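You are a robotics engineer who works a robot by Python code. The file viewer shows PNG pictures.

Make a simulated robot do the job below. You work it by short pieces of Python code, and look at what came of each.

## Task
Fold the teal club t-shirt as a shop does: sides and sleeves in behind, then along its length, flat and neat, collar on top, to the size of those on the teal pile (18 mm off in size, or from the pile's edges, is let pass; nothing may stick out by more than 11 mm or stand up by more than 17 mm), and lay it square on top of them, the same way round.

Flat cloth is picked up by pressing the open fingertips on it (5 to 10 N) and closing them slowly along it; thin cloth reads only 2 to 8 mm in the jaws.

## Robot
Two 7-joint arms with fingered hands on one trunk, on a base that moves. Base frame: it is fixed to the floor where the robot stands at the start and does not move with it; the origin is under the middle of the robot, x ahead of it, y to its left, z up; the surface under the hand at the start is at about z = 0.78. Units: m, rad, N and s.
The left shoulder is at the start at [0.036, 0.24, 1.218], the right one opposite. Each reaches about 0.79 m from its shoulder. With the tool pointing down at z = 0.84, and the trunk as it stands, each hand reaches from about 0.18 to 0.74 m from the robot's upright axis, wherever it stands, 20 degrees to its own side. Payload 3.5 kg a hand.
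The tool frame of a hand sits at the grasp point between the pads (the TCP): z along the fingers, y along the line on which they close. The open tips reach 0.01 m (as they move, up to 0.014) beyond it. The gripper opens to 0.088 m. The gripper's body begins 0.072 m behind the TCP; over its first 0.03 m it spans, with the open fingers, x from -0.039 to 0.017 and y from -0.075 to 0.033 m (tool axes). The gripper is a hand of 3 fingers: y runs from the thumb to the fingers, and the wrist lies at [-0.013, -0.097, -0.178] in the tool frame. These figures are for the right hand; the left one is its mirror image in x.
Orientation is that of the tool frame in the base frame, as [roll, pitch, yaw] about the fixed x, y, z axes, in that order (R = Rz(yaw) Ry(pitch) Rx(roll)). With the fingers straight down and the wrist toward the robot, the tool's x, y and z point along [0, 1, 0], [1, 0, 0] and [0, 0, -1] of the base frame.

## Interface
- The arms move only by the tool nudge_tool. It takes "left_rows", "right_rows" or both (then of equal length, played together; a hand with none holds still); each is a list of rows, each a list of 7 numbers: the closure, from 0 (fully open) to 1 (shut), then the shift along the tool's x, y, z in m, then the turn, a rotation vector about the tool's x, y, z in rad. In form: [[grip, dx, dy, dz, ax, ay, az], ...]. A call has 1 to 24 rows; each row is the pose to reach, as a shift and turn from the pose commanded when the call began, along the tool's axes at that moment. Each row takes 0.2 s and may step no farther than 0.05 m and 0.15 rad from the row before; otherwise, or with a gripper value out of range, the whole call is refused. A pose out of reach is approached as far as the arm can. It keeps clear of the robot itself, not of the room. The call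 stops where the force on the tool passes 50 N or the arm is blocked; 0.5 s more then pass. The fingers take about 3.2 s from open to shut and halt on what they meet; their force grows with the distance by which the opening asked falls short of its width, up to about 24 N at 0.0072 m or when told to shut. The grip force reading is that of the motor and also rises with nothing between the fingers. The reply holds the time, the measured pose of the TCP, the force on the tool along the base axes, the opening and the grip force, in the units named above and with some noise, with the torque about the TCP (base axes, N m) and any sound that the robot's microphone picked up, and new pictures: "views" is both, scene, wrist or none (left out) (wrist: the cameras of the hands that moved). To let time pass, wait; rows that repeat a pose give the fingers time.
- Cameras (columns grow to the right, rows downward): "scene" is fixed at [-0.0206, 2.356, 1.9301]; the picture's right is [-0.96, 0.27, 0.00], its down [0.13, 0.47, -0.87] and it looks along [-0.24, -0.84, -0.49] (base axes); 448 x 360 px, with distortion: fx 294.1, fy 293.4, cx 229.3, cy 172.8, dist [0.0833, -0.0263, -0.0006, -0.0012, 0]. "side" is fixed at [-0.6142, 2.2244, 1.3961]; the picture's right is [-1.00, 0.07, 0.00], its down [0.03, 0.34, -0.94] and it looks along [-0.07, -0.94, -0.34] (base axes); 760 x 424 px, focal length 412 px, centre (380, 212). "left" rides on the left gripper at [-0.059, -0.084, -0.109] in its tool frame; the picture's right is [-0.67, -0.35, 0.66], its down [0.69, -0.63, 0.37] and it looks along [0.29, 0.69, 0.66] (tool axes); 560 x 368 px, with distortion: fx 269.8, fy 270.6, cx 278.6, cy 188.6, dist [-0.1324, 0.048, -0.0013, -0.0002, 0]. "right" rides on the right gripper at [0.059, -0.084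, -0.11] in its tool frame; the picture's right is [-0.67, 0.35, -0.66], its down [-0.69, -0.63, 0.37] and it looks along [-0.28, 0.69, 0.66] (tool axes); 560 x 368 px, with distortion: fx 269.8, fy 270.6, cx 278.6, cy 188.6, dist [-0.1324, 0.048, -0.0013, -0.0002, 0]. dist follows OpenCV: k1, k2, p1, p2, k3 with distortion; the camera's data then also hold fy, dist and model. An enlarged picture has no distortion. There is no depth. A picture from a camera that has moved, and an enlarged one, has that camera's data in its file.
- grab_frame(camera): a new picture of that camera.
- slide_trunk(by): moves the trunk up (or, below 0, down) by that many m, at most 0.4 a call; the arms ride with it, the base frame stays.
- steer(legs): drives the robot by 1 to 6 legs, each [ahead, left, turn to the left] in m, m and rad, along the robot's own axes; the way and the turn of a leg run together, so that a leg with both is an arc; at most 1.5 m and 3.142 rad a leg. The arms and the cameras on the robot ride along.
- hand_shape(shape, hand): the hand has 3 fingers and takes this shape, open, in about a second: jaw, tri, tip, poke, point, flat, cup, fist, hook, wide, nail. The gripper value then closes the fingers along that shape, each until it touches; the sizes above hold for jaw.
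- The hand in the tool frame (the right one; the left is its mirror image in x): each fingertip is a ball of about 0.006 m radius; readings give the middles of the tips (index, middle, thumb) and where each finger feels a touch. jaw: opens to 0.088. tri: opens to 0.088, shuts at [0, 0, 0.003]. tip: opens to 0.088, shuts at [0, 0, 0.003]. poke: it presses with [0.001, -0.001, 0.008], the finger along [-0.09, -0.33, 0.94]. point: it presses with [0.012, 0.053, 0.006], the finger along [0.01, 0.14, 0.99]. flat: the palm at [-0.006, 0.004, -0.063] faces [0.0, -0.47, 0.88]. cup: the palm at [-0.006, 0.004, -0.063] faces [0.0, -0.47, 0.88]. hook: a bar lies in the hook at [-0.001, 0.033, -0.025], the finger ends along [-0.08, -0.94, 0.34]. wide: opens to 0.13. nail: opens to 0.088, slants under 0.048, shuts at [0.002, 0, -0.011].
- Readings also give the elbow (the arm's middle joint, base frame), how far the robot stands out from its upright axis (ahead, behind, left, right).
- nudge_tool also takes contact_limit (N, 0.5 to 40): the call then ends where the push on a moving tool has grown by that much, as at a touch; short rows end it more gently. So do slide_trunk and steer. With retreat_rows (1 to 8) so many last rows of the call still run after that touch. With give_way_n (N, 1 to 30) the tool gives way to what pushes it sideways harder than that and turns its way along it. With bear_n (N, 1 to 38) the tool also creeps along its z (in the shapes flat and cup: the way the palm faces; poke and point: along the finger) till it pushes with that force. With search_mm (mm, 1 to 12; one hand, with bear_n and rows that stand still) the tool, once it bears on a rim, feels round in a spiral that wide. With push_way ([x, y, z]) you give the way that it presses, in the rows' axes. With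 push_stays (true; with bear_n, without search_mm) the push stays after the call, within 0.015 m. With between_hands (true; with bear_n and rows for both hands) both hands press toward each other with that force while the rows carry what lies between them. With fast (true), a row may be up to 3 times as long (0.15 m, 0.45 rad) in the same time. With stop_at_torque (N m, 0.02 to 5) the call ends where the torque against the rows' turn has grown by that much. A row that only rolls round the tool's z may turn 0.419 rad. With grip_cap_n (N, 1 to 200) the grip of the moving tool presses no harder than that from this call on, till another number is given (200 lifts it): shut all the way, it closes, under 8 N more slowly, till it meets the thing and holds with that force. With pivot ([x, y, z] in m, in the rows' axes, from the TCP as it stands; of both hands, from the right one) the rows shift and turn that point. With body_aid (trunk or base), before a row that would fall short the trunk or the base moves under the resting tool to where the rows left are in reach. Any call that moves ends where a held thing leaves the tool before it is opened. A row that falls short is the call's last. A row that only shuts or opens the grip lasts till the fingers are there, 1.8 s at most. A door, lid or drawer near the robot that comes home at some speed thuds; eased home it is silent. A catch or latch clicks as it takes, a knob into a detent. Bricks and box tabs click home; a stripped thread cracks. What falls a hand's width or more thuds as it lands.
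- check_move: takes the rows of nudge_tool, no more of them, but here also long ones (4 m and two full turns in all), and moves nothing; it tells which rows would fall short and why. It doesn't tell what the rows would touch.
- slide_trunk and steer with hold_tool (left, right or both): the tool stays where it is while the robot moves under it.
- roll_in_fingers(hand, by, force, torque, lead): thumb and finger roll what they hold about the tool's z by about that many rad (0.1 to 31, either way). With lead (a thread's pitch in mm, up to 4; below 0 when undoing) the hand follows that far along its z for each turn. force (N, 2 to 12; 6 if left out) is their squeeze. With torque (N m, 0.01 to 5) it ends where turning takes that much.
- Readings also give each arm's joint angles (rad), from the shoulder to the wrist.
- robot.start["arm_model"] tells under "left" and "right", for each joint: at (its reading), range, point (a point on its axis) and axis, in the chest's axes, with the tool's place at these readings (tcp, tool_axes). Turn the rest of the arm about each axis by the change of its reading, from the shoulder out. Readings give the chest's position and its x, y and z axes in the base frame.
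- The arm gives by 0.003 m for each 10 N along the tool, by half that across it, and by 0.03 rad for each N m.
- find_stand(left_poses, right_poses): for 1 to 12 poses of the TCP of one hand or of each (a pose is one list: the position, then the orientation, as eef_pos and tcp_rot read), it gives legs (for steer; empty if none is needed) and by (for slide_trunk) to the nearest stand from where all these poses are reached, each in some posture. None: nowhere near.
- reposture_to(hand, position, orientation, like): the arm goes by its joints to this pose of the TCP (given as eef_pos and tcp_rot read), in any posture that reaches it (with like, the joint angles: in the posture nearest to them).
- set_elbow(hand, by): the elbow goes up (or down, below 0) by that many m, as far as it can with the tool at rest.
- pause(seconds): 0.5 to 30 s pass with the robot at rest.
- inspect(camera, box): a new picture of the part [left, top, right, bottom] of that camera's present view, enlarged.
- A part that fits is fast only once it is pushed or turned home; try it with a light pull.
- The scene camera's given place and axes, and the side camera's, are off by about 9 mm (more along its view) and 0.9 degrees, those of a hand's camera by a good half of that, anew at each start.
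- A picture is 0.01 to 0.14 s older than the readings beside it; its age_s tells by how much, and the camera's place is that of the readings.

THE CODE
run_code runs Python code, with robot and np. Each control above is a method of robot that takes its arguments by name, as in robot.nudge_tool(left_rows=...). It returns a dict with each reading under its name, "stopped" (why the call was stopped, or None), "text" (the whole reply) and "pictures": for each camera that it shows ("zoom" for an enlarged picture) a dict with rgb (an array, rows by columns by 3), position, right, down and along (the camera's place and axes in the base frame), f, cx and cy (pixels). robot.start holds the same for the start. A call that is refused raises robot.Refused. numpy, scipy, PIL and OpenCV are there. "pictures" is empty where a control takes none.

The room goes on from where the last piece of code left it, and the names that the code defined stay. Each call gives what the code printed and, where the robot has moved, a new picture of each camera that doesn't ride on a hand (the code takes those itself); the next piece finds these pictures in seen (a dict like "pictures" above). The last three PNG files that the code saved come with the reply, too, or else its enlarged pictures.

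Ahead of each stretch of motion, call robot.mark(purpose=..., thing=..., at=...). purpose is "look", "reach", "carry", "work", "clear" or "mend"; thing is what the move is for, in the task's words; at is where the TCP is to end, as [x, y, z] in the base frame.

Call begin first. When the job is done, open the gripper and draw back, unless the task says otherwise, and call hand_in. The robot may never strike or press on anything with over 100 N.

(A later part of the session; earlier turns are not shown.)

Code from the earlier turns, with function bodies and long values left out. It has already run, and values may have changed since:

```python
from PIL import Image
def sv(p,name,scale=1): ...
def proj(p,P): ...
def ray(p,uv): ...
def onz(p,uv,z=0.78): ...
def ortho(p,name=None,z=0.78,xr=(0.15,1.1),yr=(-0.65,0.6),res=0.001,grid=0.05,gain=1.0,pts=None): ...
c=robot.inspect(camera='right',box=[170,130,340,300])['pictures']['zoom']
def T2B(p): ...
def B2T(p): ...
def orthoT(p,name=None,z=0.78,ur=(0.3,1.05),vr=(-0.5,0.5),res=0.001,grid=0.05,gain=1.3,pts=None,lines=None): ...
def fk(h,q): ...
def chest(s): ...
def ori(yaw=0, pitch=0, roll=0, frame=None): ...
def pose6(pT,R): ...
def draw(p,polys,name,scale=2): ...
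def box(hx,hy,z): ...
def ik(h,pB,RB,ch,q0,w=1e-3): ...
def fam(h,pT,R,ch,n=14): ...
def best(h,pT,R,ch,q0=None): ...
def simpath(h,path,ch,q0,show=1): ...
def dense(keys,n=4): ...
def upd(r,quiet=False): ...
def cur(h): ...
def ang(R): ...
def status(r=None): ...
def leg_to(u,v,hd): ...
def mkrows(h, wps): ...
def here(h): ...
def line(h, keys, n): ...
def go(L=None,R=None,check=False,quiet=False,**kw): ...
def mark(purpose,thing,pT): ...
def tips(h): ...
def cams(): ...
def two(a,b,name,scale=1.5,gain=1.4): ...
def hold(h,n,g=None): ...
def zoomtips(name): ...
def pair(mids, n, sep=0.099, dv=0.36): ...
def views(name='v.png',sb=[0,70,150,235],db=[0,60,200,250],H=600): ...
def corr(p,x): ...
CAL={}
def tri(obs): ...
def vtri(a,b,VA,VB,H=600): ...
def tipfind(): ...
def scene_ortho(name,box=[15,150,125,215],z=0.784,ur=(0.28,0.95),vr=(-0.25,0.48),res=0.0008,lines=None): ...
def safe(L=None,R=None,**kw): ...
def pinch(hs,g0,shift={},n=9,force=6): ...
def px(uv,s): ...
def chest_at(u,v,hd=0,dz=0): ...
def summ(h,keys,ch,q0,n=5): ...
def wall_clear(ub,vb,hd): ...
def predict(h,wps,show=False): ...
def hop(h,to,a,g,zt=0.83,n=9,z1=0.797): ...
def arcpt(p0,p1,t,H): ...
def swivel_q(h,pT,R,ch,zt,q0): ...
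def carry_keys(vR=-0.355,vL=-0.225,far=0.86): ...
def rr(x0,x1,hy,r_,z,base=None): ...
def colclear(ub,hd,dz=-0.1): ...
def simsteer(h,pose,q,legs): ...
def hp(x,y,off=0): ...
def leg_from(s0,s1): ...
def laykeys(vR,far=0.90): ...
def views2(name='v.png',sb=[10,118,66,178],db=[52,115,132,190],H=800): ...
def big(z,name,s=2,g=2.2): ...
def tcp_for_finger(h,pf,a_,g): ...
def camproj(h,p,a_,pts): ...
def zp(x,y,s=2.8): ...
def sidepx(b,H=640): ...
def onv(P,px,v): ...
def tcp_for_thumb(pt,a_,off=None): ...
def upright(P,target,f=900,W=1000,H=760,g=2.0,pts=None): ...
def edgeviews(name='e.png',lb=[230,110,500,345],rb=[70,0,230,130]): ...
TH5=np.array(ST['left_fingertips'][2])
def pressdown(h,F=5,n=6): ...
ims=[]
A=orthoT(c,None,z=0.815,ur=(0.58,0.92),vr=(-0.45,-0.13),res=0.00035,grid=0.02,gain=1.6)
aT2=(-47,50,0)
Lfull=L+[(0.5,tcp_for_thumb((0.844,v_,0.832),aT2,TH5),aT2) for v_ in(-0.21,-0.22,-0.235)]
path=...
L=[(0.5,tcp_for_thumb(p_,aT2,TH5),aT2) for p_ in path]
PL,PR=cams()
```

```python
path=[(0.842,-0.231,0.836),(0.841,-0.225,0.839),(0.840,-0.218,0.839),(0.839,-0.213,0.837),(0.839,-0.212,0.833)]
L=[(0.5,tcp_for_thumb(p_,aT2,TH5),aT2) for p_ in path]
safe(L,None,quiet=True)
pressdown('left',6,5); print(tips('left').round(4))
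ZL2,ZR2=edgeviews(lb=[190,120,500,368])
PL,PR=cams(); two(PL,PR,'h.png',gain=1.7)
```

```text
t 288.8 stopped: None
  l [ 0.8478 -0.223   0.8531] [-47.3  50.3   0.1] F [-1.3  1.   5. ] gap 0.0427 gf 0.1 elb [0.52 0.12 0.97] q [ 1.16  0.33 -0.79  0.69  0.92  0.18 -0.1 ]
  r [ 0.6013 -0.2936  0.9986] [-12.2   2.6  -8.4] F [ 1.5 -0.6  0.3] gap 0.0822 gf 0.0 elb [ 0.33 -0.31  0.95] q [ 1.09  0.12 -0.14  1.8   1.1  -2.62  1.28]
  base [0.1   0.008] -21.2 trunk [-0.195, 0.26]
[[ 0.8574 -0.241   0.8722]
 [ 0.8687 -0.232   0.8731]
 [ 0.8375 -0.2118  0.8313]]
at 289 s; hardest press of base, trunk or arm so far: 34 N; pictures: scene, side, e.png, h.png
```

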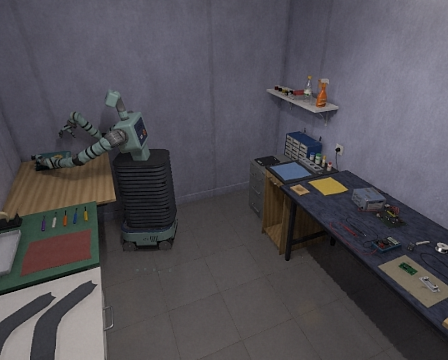

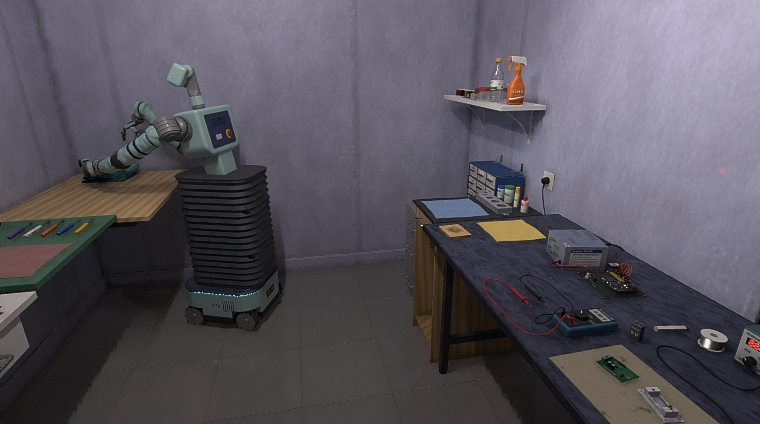

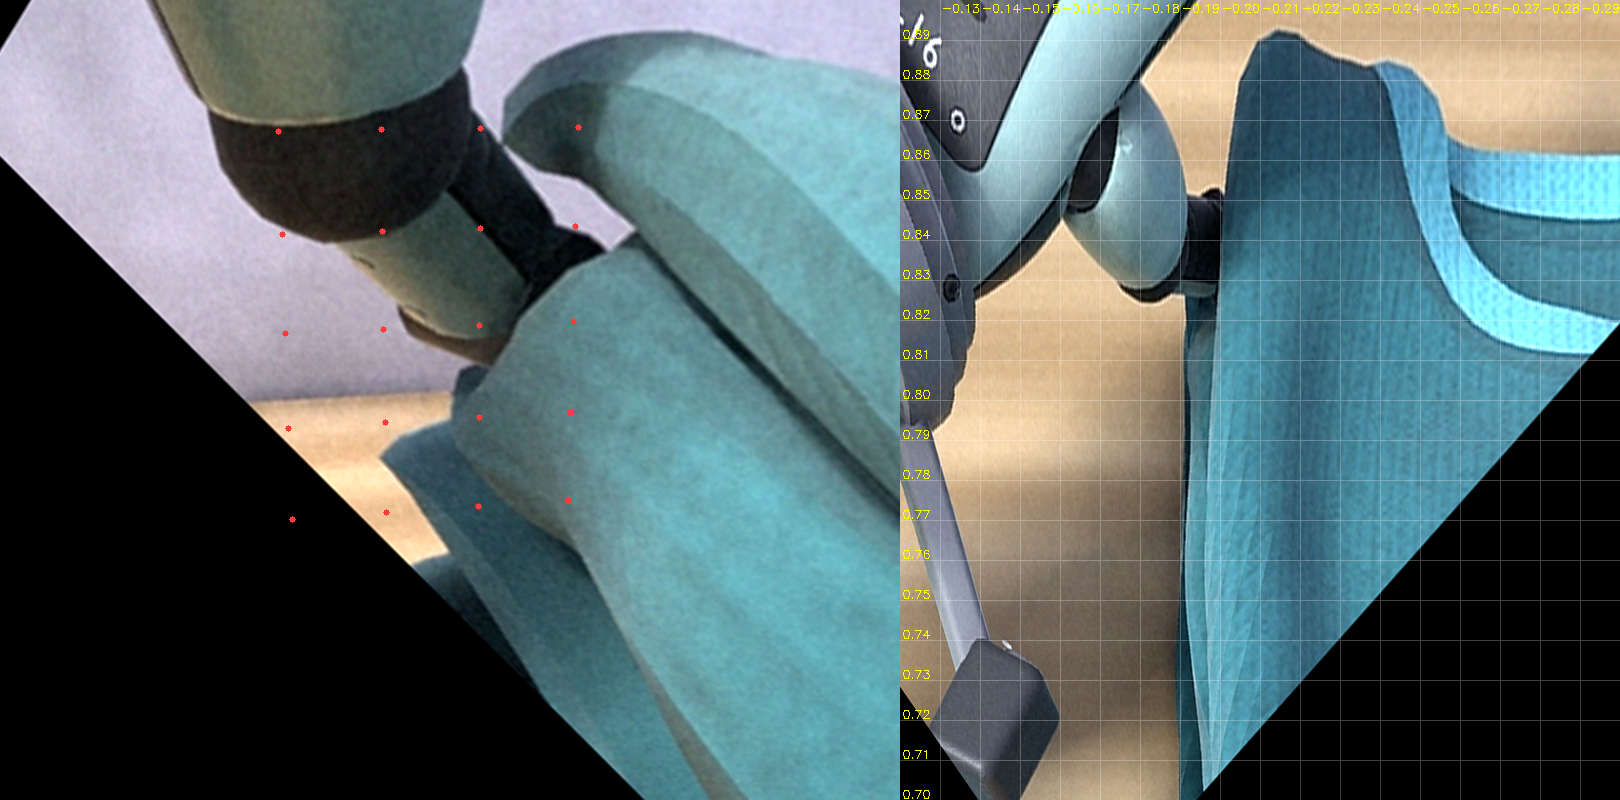

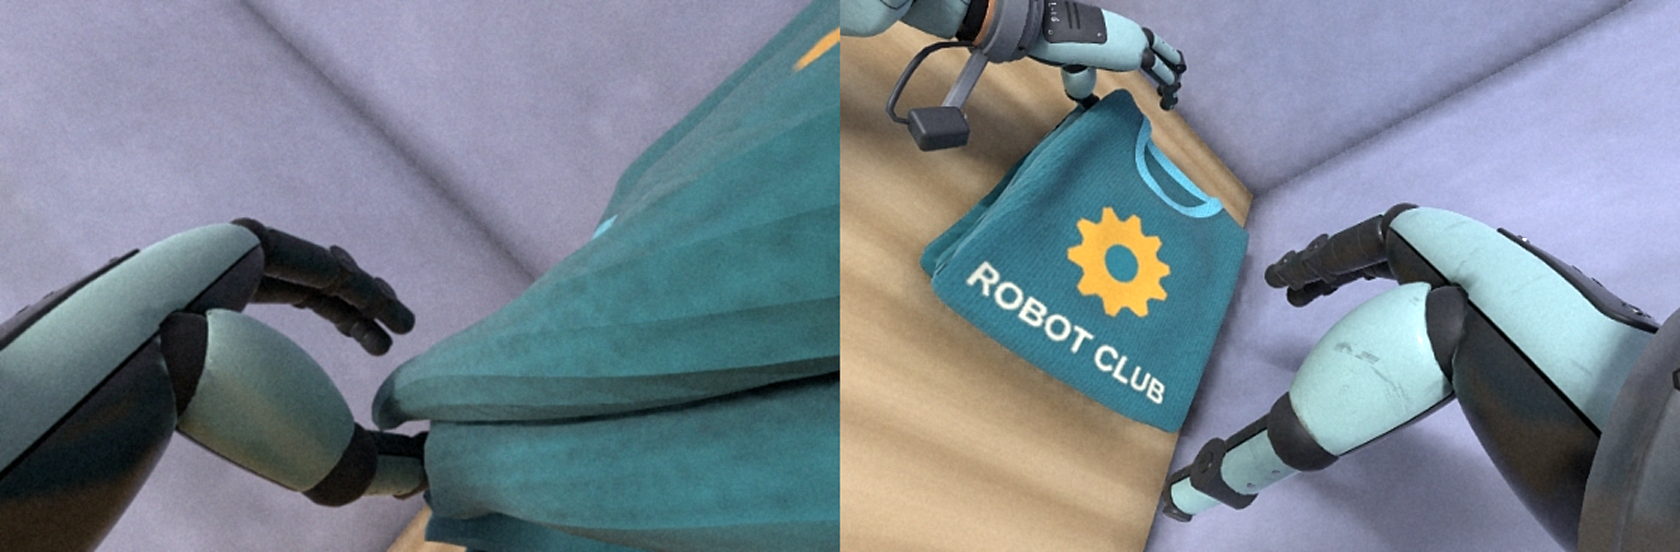

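```python
path=[(0.838,-0.211,0.836),(0.837,-0.203,0.840),(0.835,-0.191,0.843),(0.831,-0.177,0.846),(0.826,-0.163,0.85)]
L=[(0.5,tcp_for_thumb(p_,aT2,TH5),aT2) for p_ in path]
safe(L,None); print(tips('left').round(4))
ZL2,ZR2=edgeviews(lb=[250,120,560,368])
PL,PR=cams(); two(PL,PR,'h.png',gain=1.7)
VA,VB=views2(H=640,sb=[26,140,74,178],db=[70,148,146,188])
```

```text
t 291.0 stopped: None
  l [ 0.8358 -0.175   0.8728] [-46.5  49.8  -0.2] F [-0.3  0.7  1.3] gap 0.0446 gf 0.1 elb [0.49 0.17 0.92] q [ 0.92  0.36 -0.39  1.08  0.87 -0.16 -0.21]
  r [ 0.602  -0.2936  0.9983] [-12.2   2.5  -8.4] F [ 1.5 -0.5  0.1] gap 0.0822 gf 0.1 elb [ 0.33 -0.31  0.95] q [ 1.09  0.12 -0.14  1.8   1.1  -2.62  1.29]
  base [0.1   0.008] -21.2 trunk [-0.195, 0.26]
[[ 0.8457 -0.1929  0.8918]
 [ 0.8569 -0.1839  0.8926]
 [ 0.8244 -0.1634  0.8483]]
(640, 1948, 3) (358, 448, 3) (424, 760, 3)
at 291 s; hardest press of base, trunk or arm so far: 34 N; pictures: scene, side, e.png, h.png, v.png
```

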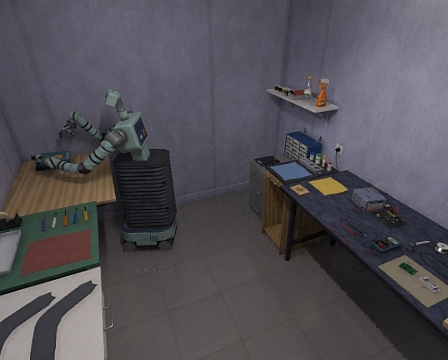

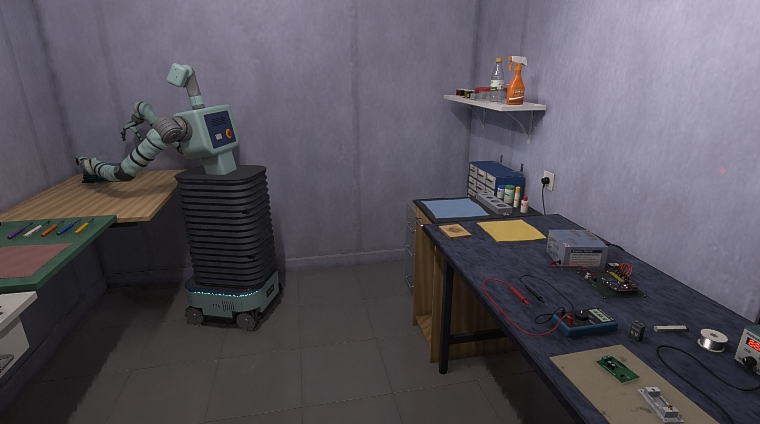

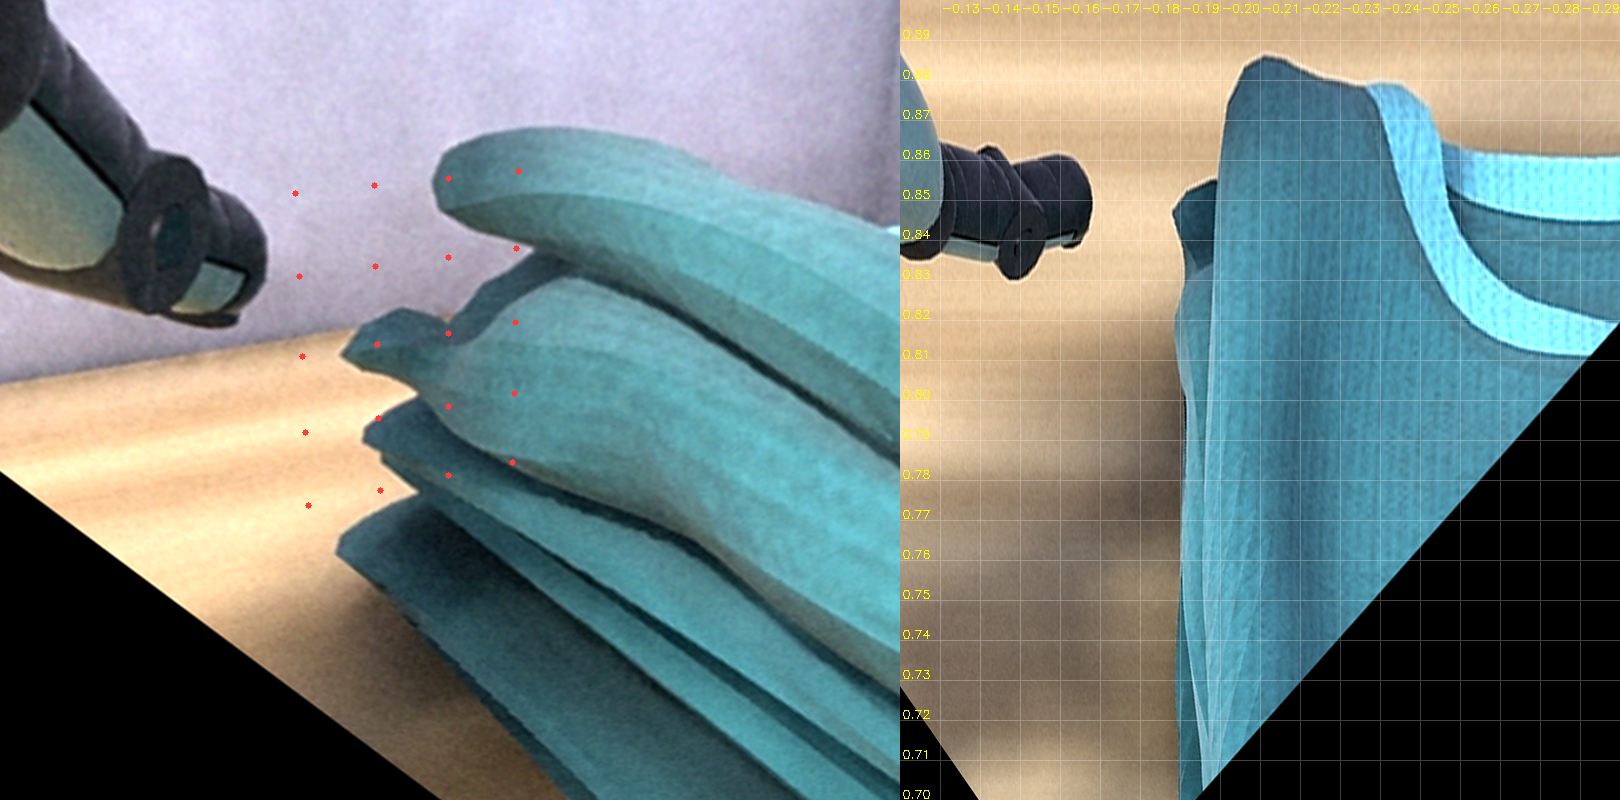

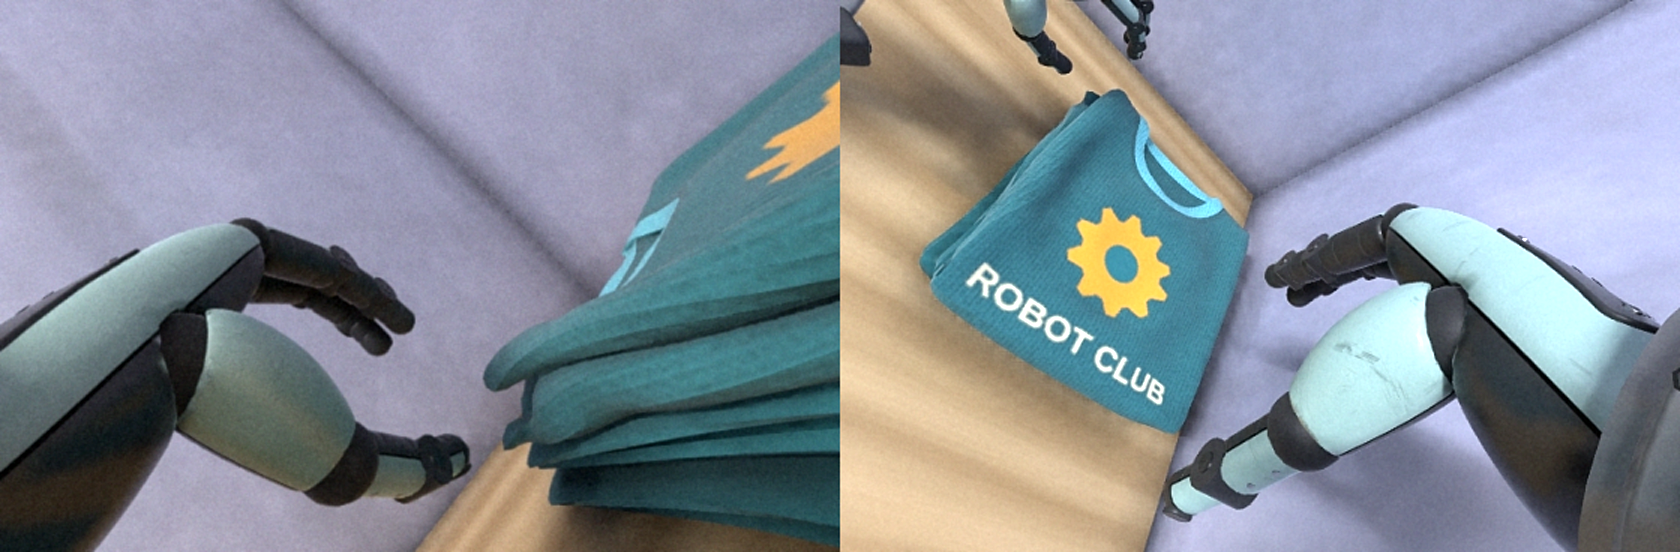

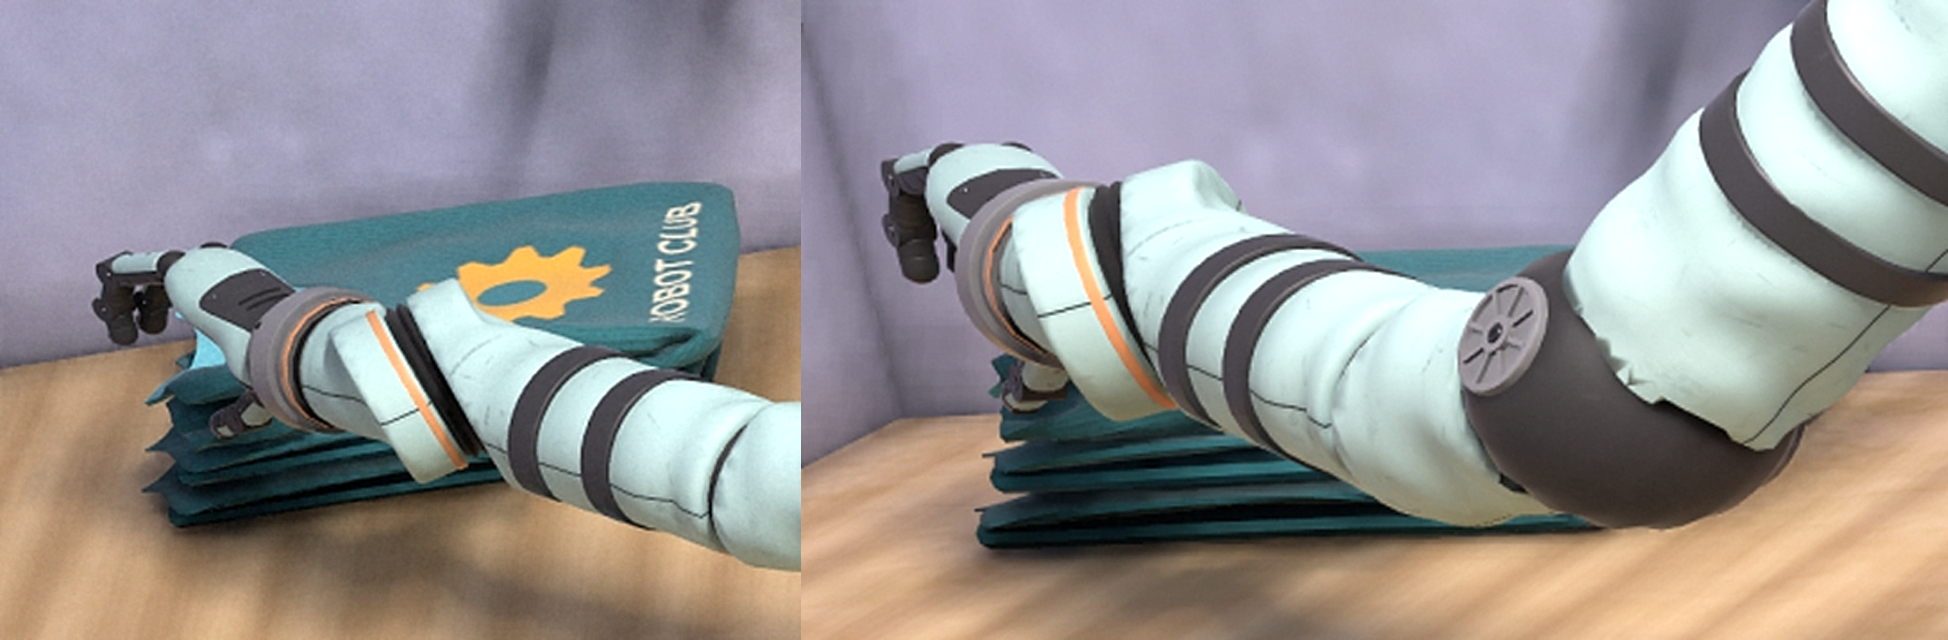

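```python
aP=(-45,40,-8)
def thumb_rows(path,a_,g=0.5,n=None):
    keys=[(g,tcp_for_thumb(p_,a_,TH5),a_) for p_ in path]
    return line('left',keys,n) if n else keys
L=thumb_rows([(0.829,-0.18,0.866),(0.834,-0.21,0.869),(0.835,-0.221,0.860),(0.835,-0.222,0.840)],aP,n=8)
predict('left',L); go(L,None,check=True)
mark('work','pat the left shoulder of the teal club t-shirt flat',L[-1][1])
safe(L,None,quiet=True)
pressdown('left',7,5); print(tips('left').round(4))
ZL2,ZR2=edgeviews(lb=[190,120,500,368])
PL,PR=cams(); two(PL,PR,'h.png',gain=1.7)
```

```text
pred left err 0.0 elbow zmin 0.93 v 0.09 0.17 end [0.51 0.09 0.98] [ 1.21  0.21 -0.35  0.56  1.62 -0.3  -0.85]
every row is in reach
left fingertips at the last pose, as now bent (base frame): [[0.885, -0.149, 0.878], [0.895, -0.139, 0.877], [0.855, -0.118, 0.841]]
t 294.8 stopped: None
  l [ 0.8495 -0.2367  0.8565] [-45.3  39.9  -7.9] F [ 0.7 -1.   2.7] gap 0.043 gf 0.1 elb [0.51 0.09 0.98] q [ 1.22  0.22 -0.41  0.53  1.74 -0.28 -0.93]
  r [ 0.6014 -0.2936  0.9985] [-12.2   2.5  -8.3] F [ 1.7 -0.4 -0.2] gap 0.0822 gf 0.1 elb [ 0.33 -0.31  0.95] q [ 1.09  0.12 -0.14  1.8   1.1  -2.62  1.29]
  base [0.1   0.008] -21.2 trunk [-0.195, 0.26]
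[[ 0.8613 -0.2565  0.8723]
 [ 0.8732 -0.2483  0.8715]
 [ 0.8355 -0.223   0.838 ]]
at 295 s; hardest press of base, trunk or arm so far: 34 N; pictures: scene, side, e.png, h.png
```

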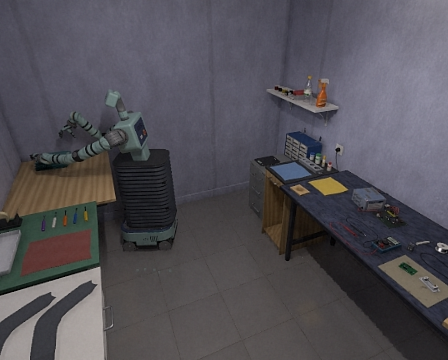

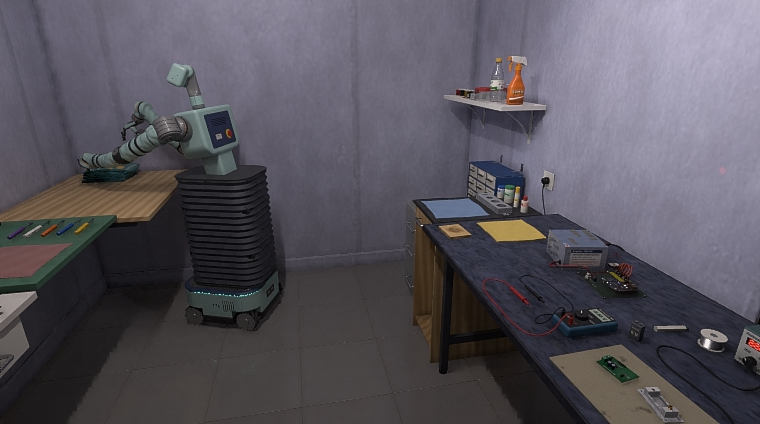

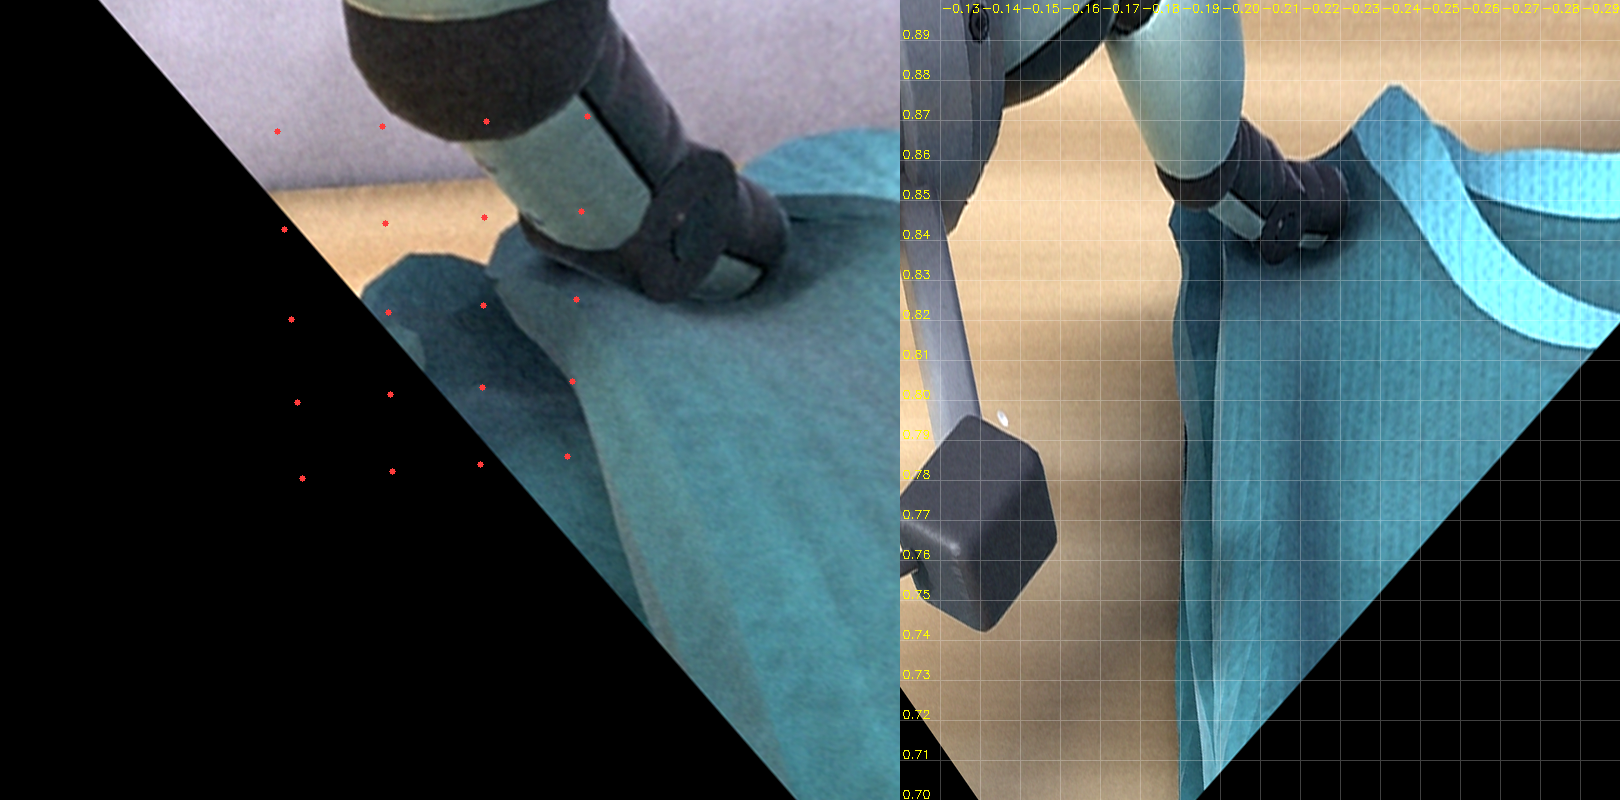

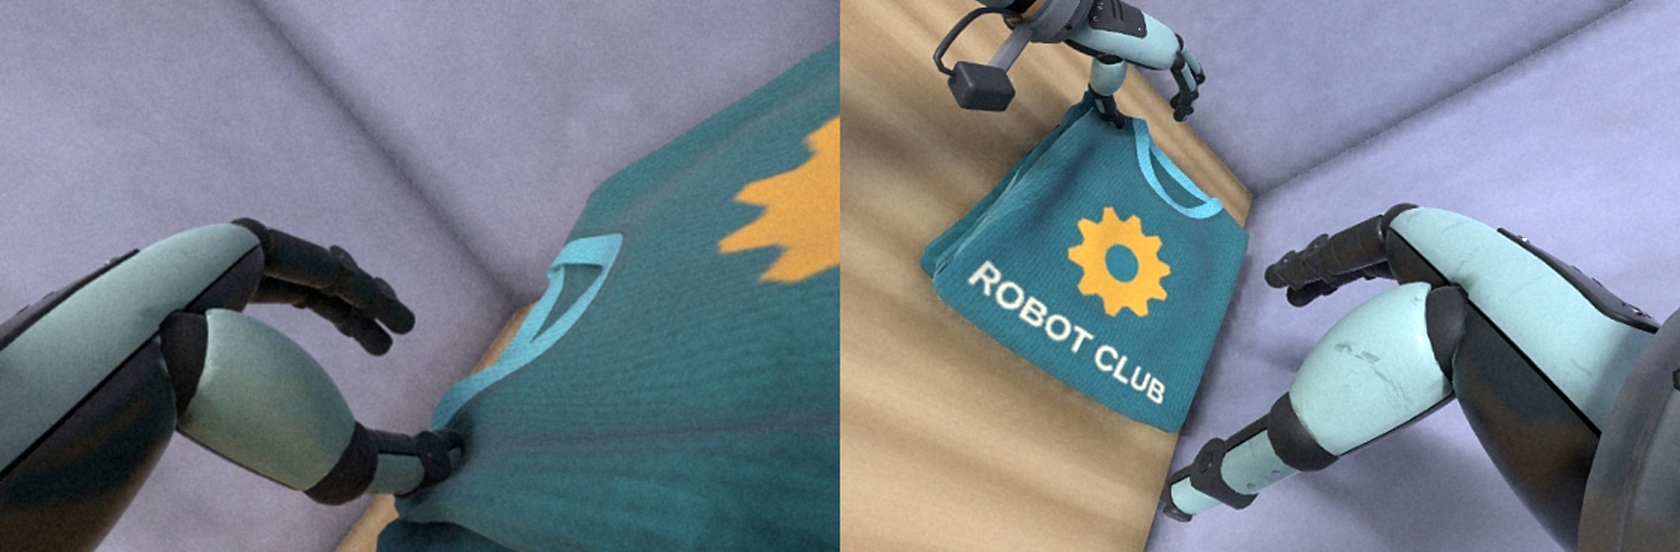

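```python
L=thumb_rows([(0.833,-0.221,0.852),(0.822,-0.212,0.868),(0.808,-0.205,0.872)],(-45,44,-5),n=4)
safe(L,None); print(tips('left').round(4))
ZL2,ZR2=edgeviews(lb=[230,120,540,368])
PL,PR=cams(); two(PL,PR,'h.png',gain=1.7)
VA,VB=views2(H=640,sb=[26,140,74,178],db=[70,148,146,188])
```

```text
t 296.1 stopped: None
  l [ 0.8189 -0.2174  0.8941] [-44.5  44.   -5.4] F [ 0.2  2.2 -0.6] gap 0.0442 gf 0.1 elb [0.48 0.13 0.92] q [ 0.97  0.21 -0.22  1.09  0.78 -0.44 -0.1 ]
  r [ 0.6022 -0.294   0.9982] [-12.2   2.5  -8.3] F [ 1.5 -0.3 -0.7] gap 0.0822 gf 0.1 elb [ 0.33 -0.31  0.95] q [ 1.09  0.12 -0.14  1.8   1.1  -2.62  1.29]
  base [0.1   0.008] -21.2 trunk [-0.195, 0.26]
[[ 0.8303 -0.2362  0.9113]
 [ 0.8418 -0.2275  0.9111]
 [ 0.8049 -0.2044  0.8729]]
(640, 1948, 3) (358, 448, 3) (424, 760, 3)
at 296 s; hardest press of base, trunk or arm so far: 34 N; pictures: scene, side, e.png, h.png, v.png
```

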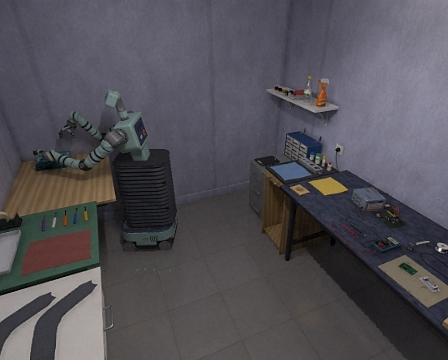

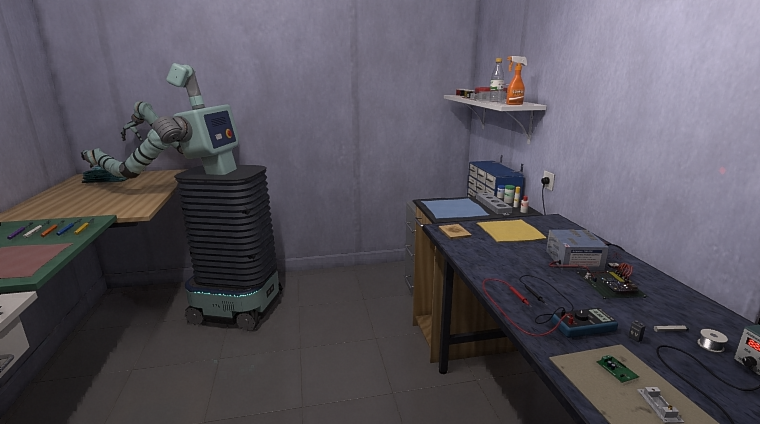

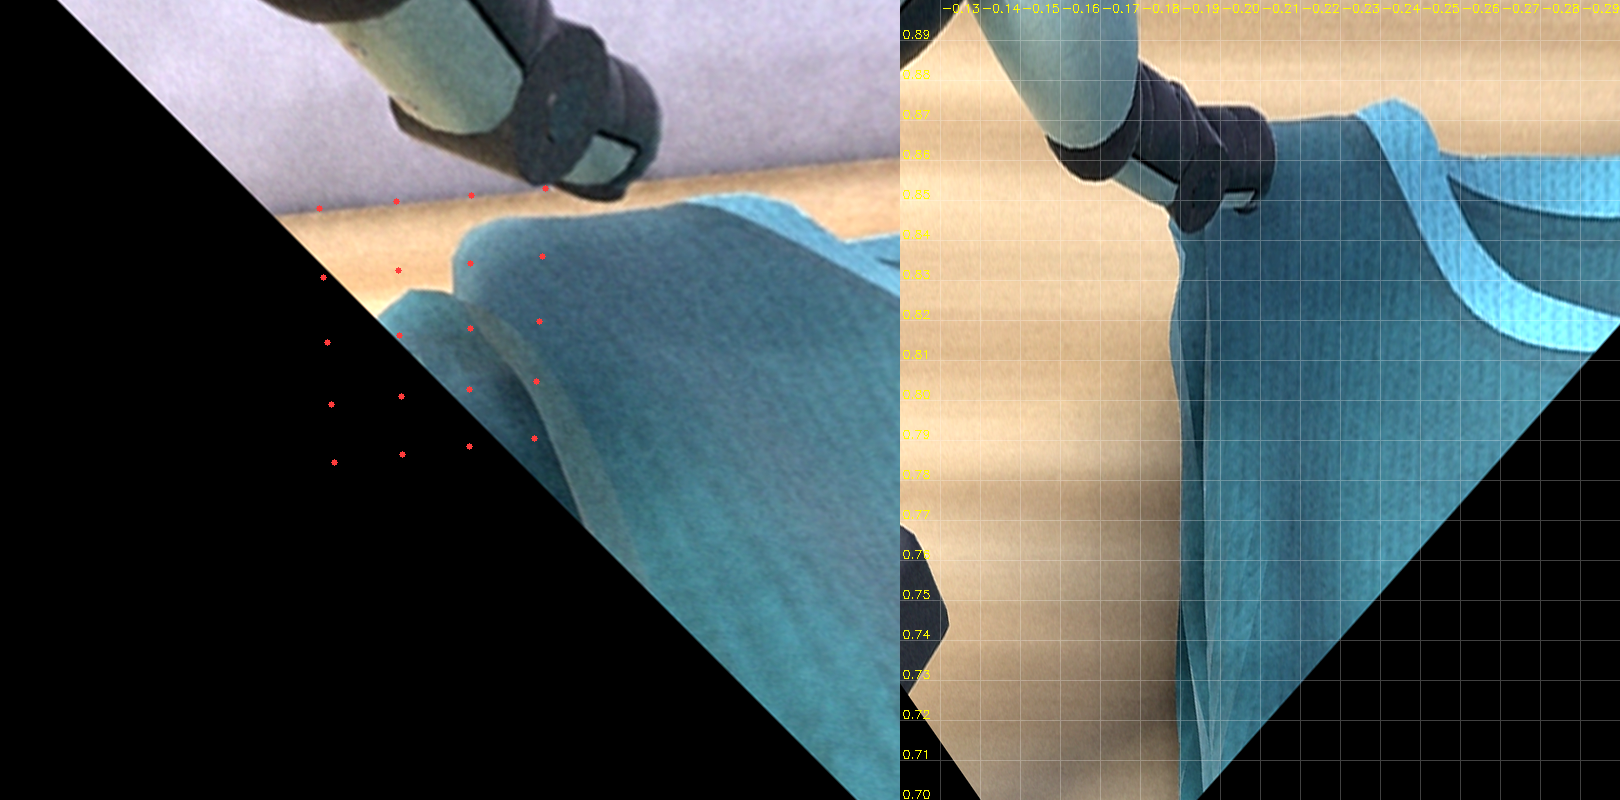

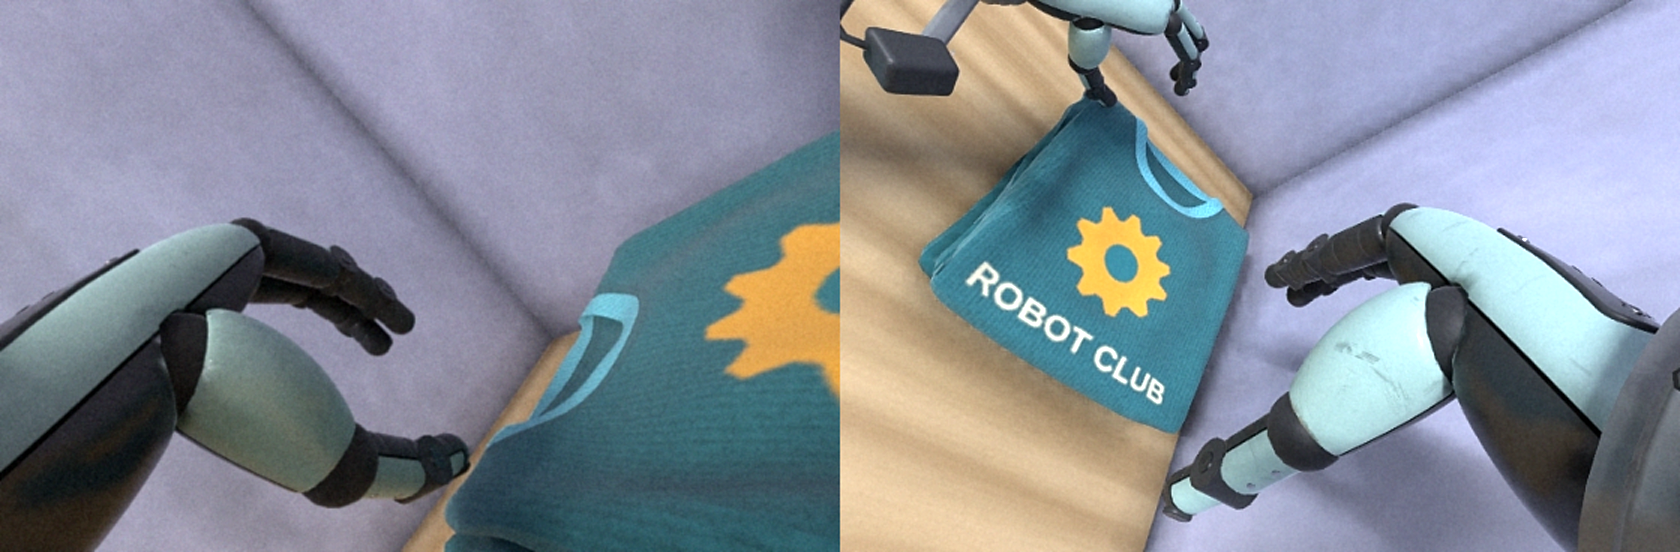

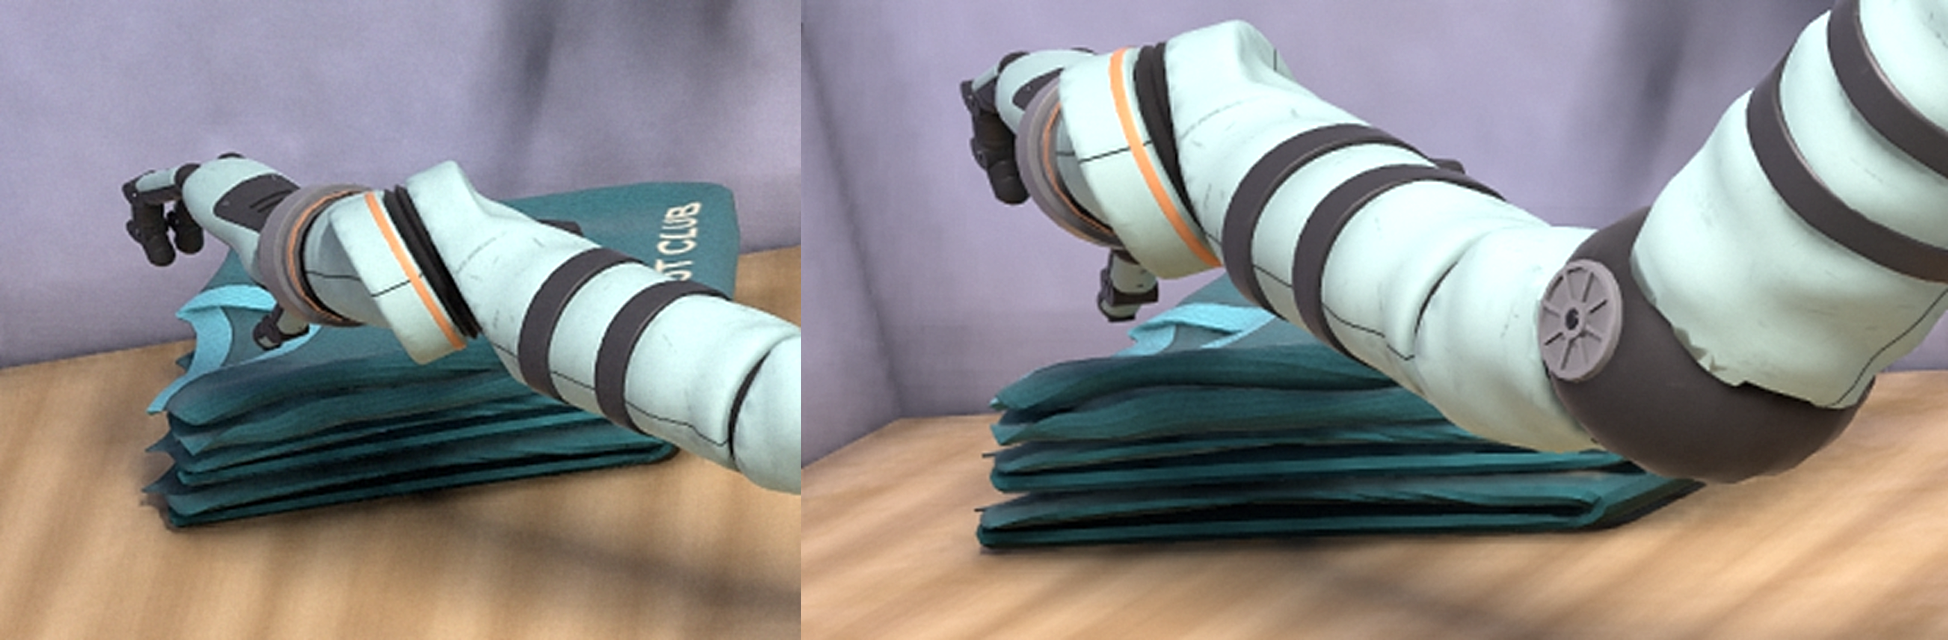

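```python
mark('work','pat the left edge of the teal club t-shirt flat',[0.72,-0.22,0.85])
a1=(-45,38,-6)
L=thumb_rows([(0.795,-0.207,0.866),(0.792,-0.210,0.853),(0.792,-0.213,0.839)],a1,n=4)
safe(L,None,quiet=True); pressdown('left',6,4); print(tips('left')[2].round(4))
for (u0,u1,a2) in[(0.792,0.750,(-43,32,-6)),(0.750,0.705,(-40,26,-6))]:
    L=thumb_rows([(u0-0.001,-0.212,0.852),((u0+u1)/2,-0.208,0.864),(u1+0.001,-0.208,0.854),(u1,-0.211,0.839)],a2,n=6)
    predict('left',L)
    safe(L,None,quiet=True); pressdown('left',6,4); print(tips('left')[2].round(4))
L=thumb_rows([(0.704,-0.208,0.86),(0.70,-0.19,0.90)],(-38,22,-6),n=4)
safe(L,None)
ZL2,ZR2=edgeviews(lb=[230,120,540,368])
PL,PR=cams(); two(PL,PR,'h.png',gain=1.7)
VA,VB=views2(H=640,sb=[26,140,74,178],db=[70,148,146,188])
```

```text
t 298.7 stopped: None
  l [ 0.8055 -0.2266  0.8563] [-45.3  38.2  -5.8] F [0.7 0.2 1.8] gap 0.0429 gf 0.2 elb [0.49 0.12 0.92] q [ 0.99  0.22 -0.32  1.02  0.76 -0.46  0.  ]
  r [ 0.6015 -0.2935  0.9985] [-12.2   2.5  -8.4] F [ 1.5 -0.1 -0.7] gap 0.0822 gf 0.0 elb [ 0.33 -0.31  0.95] q [ 1.09  0.12 -0.14  1.8   1.1  -2.62  1.29]
  base [0.1   0.008] -21.2 trunk [-0.195, 0.26]
[ 0.7913 -0.2132  0.8374]
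  pred left err 0.0 elbow zmin 0.9 v 0.11 0.12 end [0.46 0.12 0.9 ] [ 0.9   0.14 -0.24  1.23  0.55 -0.75  0.27]
t 302.0 stopped: None
  l [ 0.7664 -0.2259  0.8524] [-43.2  32.1  -6. ] F [0.2 1.4 4.2] gap 0.0432 gf 0.0 elb [0.47 0.13 0.91] q [ 0.91  0.21 -0.36  1.23  0.54 -0.7   0.38]
  r [ 0.6013 -0.2936  0.9986] [-12.2   2.5  -8.4] F [ 1.3  0.1 -0.7] gap 0.0822 gf 0.0 elb [ 0.33 -0.31  0.95] q [ 1.09  0.12 -0.14  1.8   1.1  -2.61  1.28]
  base [0.1   0.008] -21.2 trunk [-0.195, 0.26]
[ 0.7501 -0.2116  0.8363]
  pred left err 0.0 elbow zmin 0.89 v 0.11 0.12 end [0.45 0.12 0.89] [ 0.85  0.14 -0.33  1.4   0.45 -1.    0.58]
t 304.7 stopped: None
  l [ 0.723  -0.227   0.8518] [-39.7  25.8  -5.8] F [-1.3  1.8  3.9] gap 0.0434 gf 0.1 elb [0.47 0.14 0.9 ] q [ 0.88  0.22 -0.45  1.42  0.45 -0.99  0.72]
  r [ 0.6016 -0.2936  0.9985] [-12.2   2.5  -8.4] F [ 1.2  0.2 -0.3] gap 0.0822 gf 0.1 elb [ 0.33 -0.31  0.95] q [ 1.09  0.12 -0.14  1.8   1.1  -2.62  1.28]
  base [0.1   0.008] -21.2 trunk [-0.195, 0.26]
[ 0.7046 -0.2123  0.8363]
t 305.9 stopped: None
  l [ 0.7192 -0.2063  0.9126] [-38.4  21.9  -5.9] F [-1.3 -2.8 -1.8] gap 0.045 gf 0.1 elb [0.48 0.14 0.92] q [ 0.94  0.24 -0.36  1.56  0.63 -1.32  0.78]
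  r [ 0.6018 -0.2938  0.9983] [-12.2   2.5  -8.3] F [ 0.9  0.3 -0.1] gap 0.0822 gf 0.0 elb [ 0.33 -0.31  0.95] q [ 1.09  0.12 -0.14  1.8   1.1  -2.62  1.29]
  base [0.1   0.008] -21.2 trunk [-0.195, 0.26]
(640, 1948, 3) (358, 448, 3) (424, 760, 3)
at 306 s; hardest press of base, trunk or arm so far: 34 N; pictures: scene, side, e.png, h.png, v.png
```

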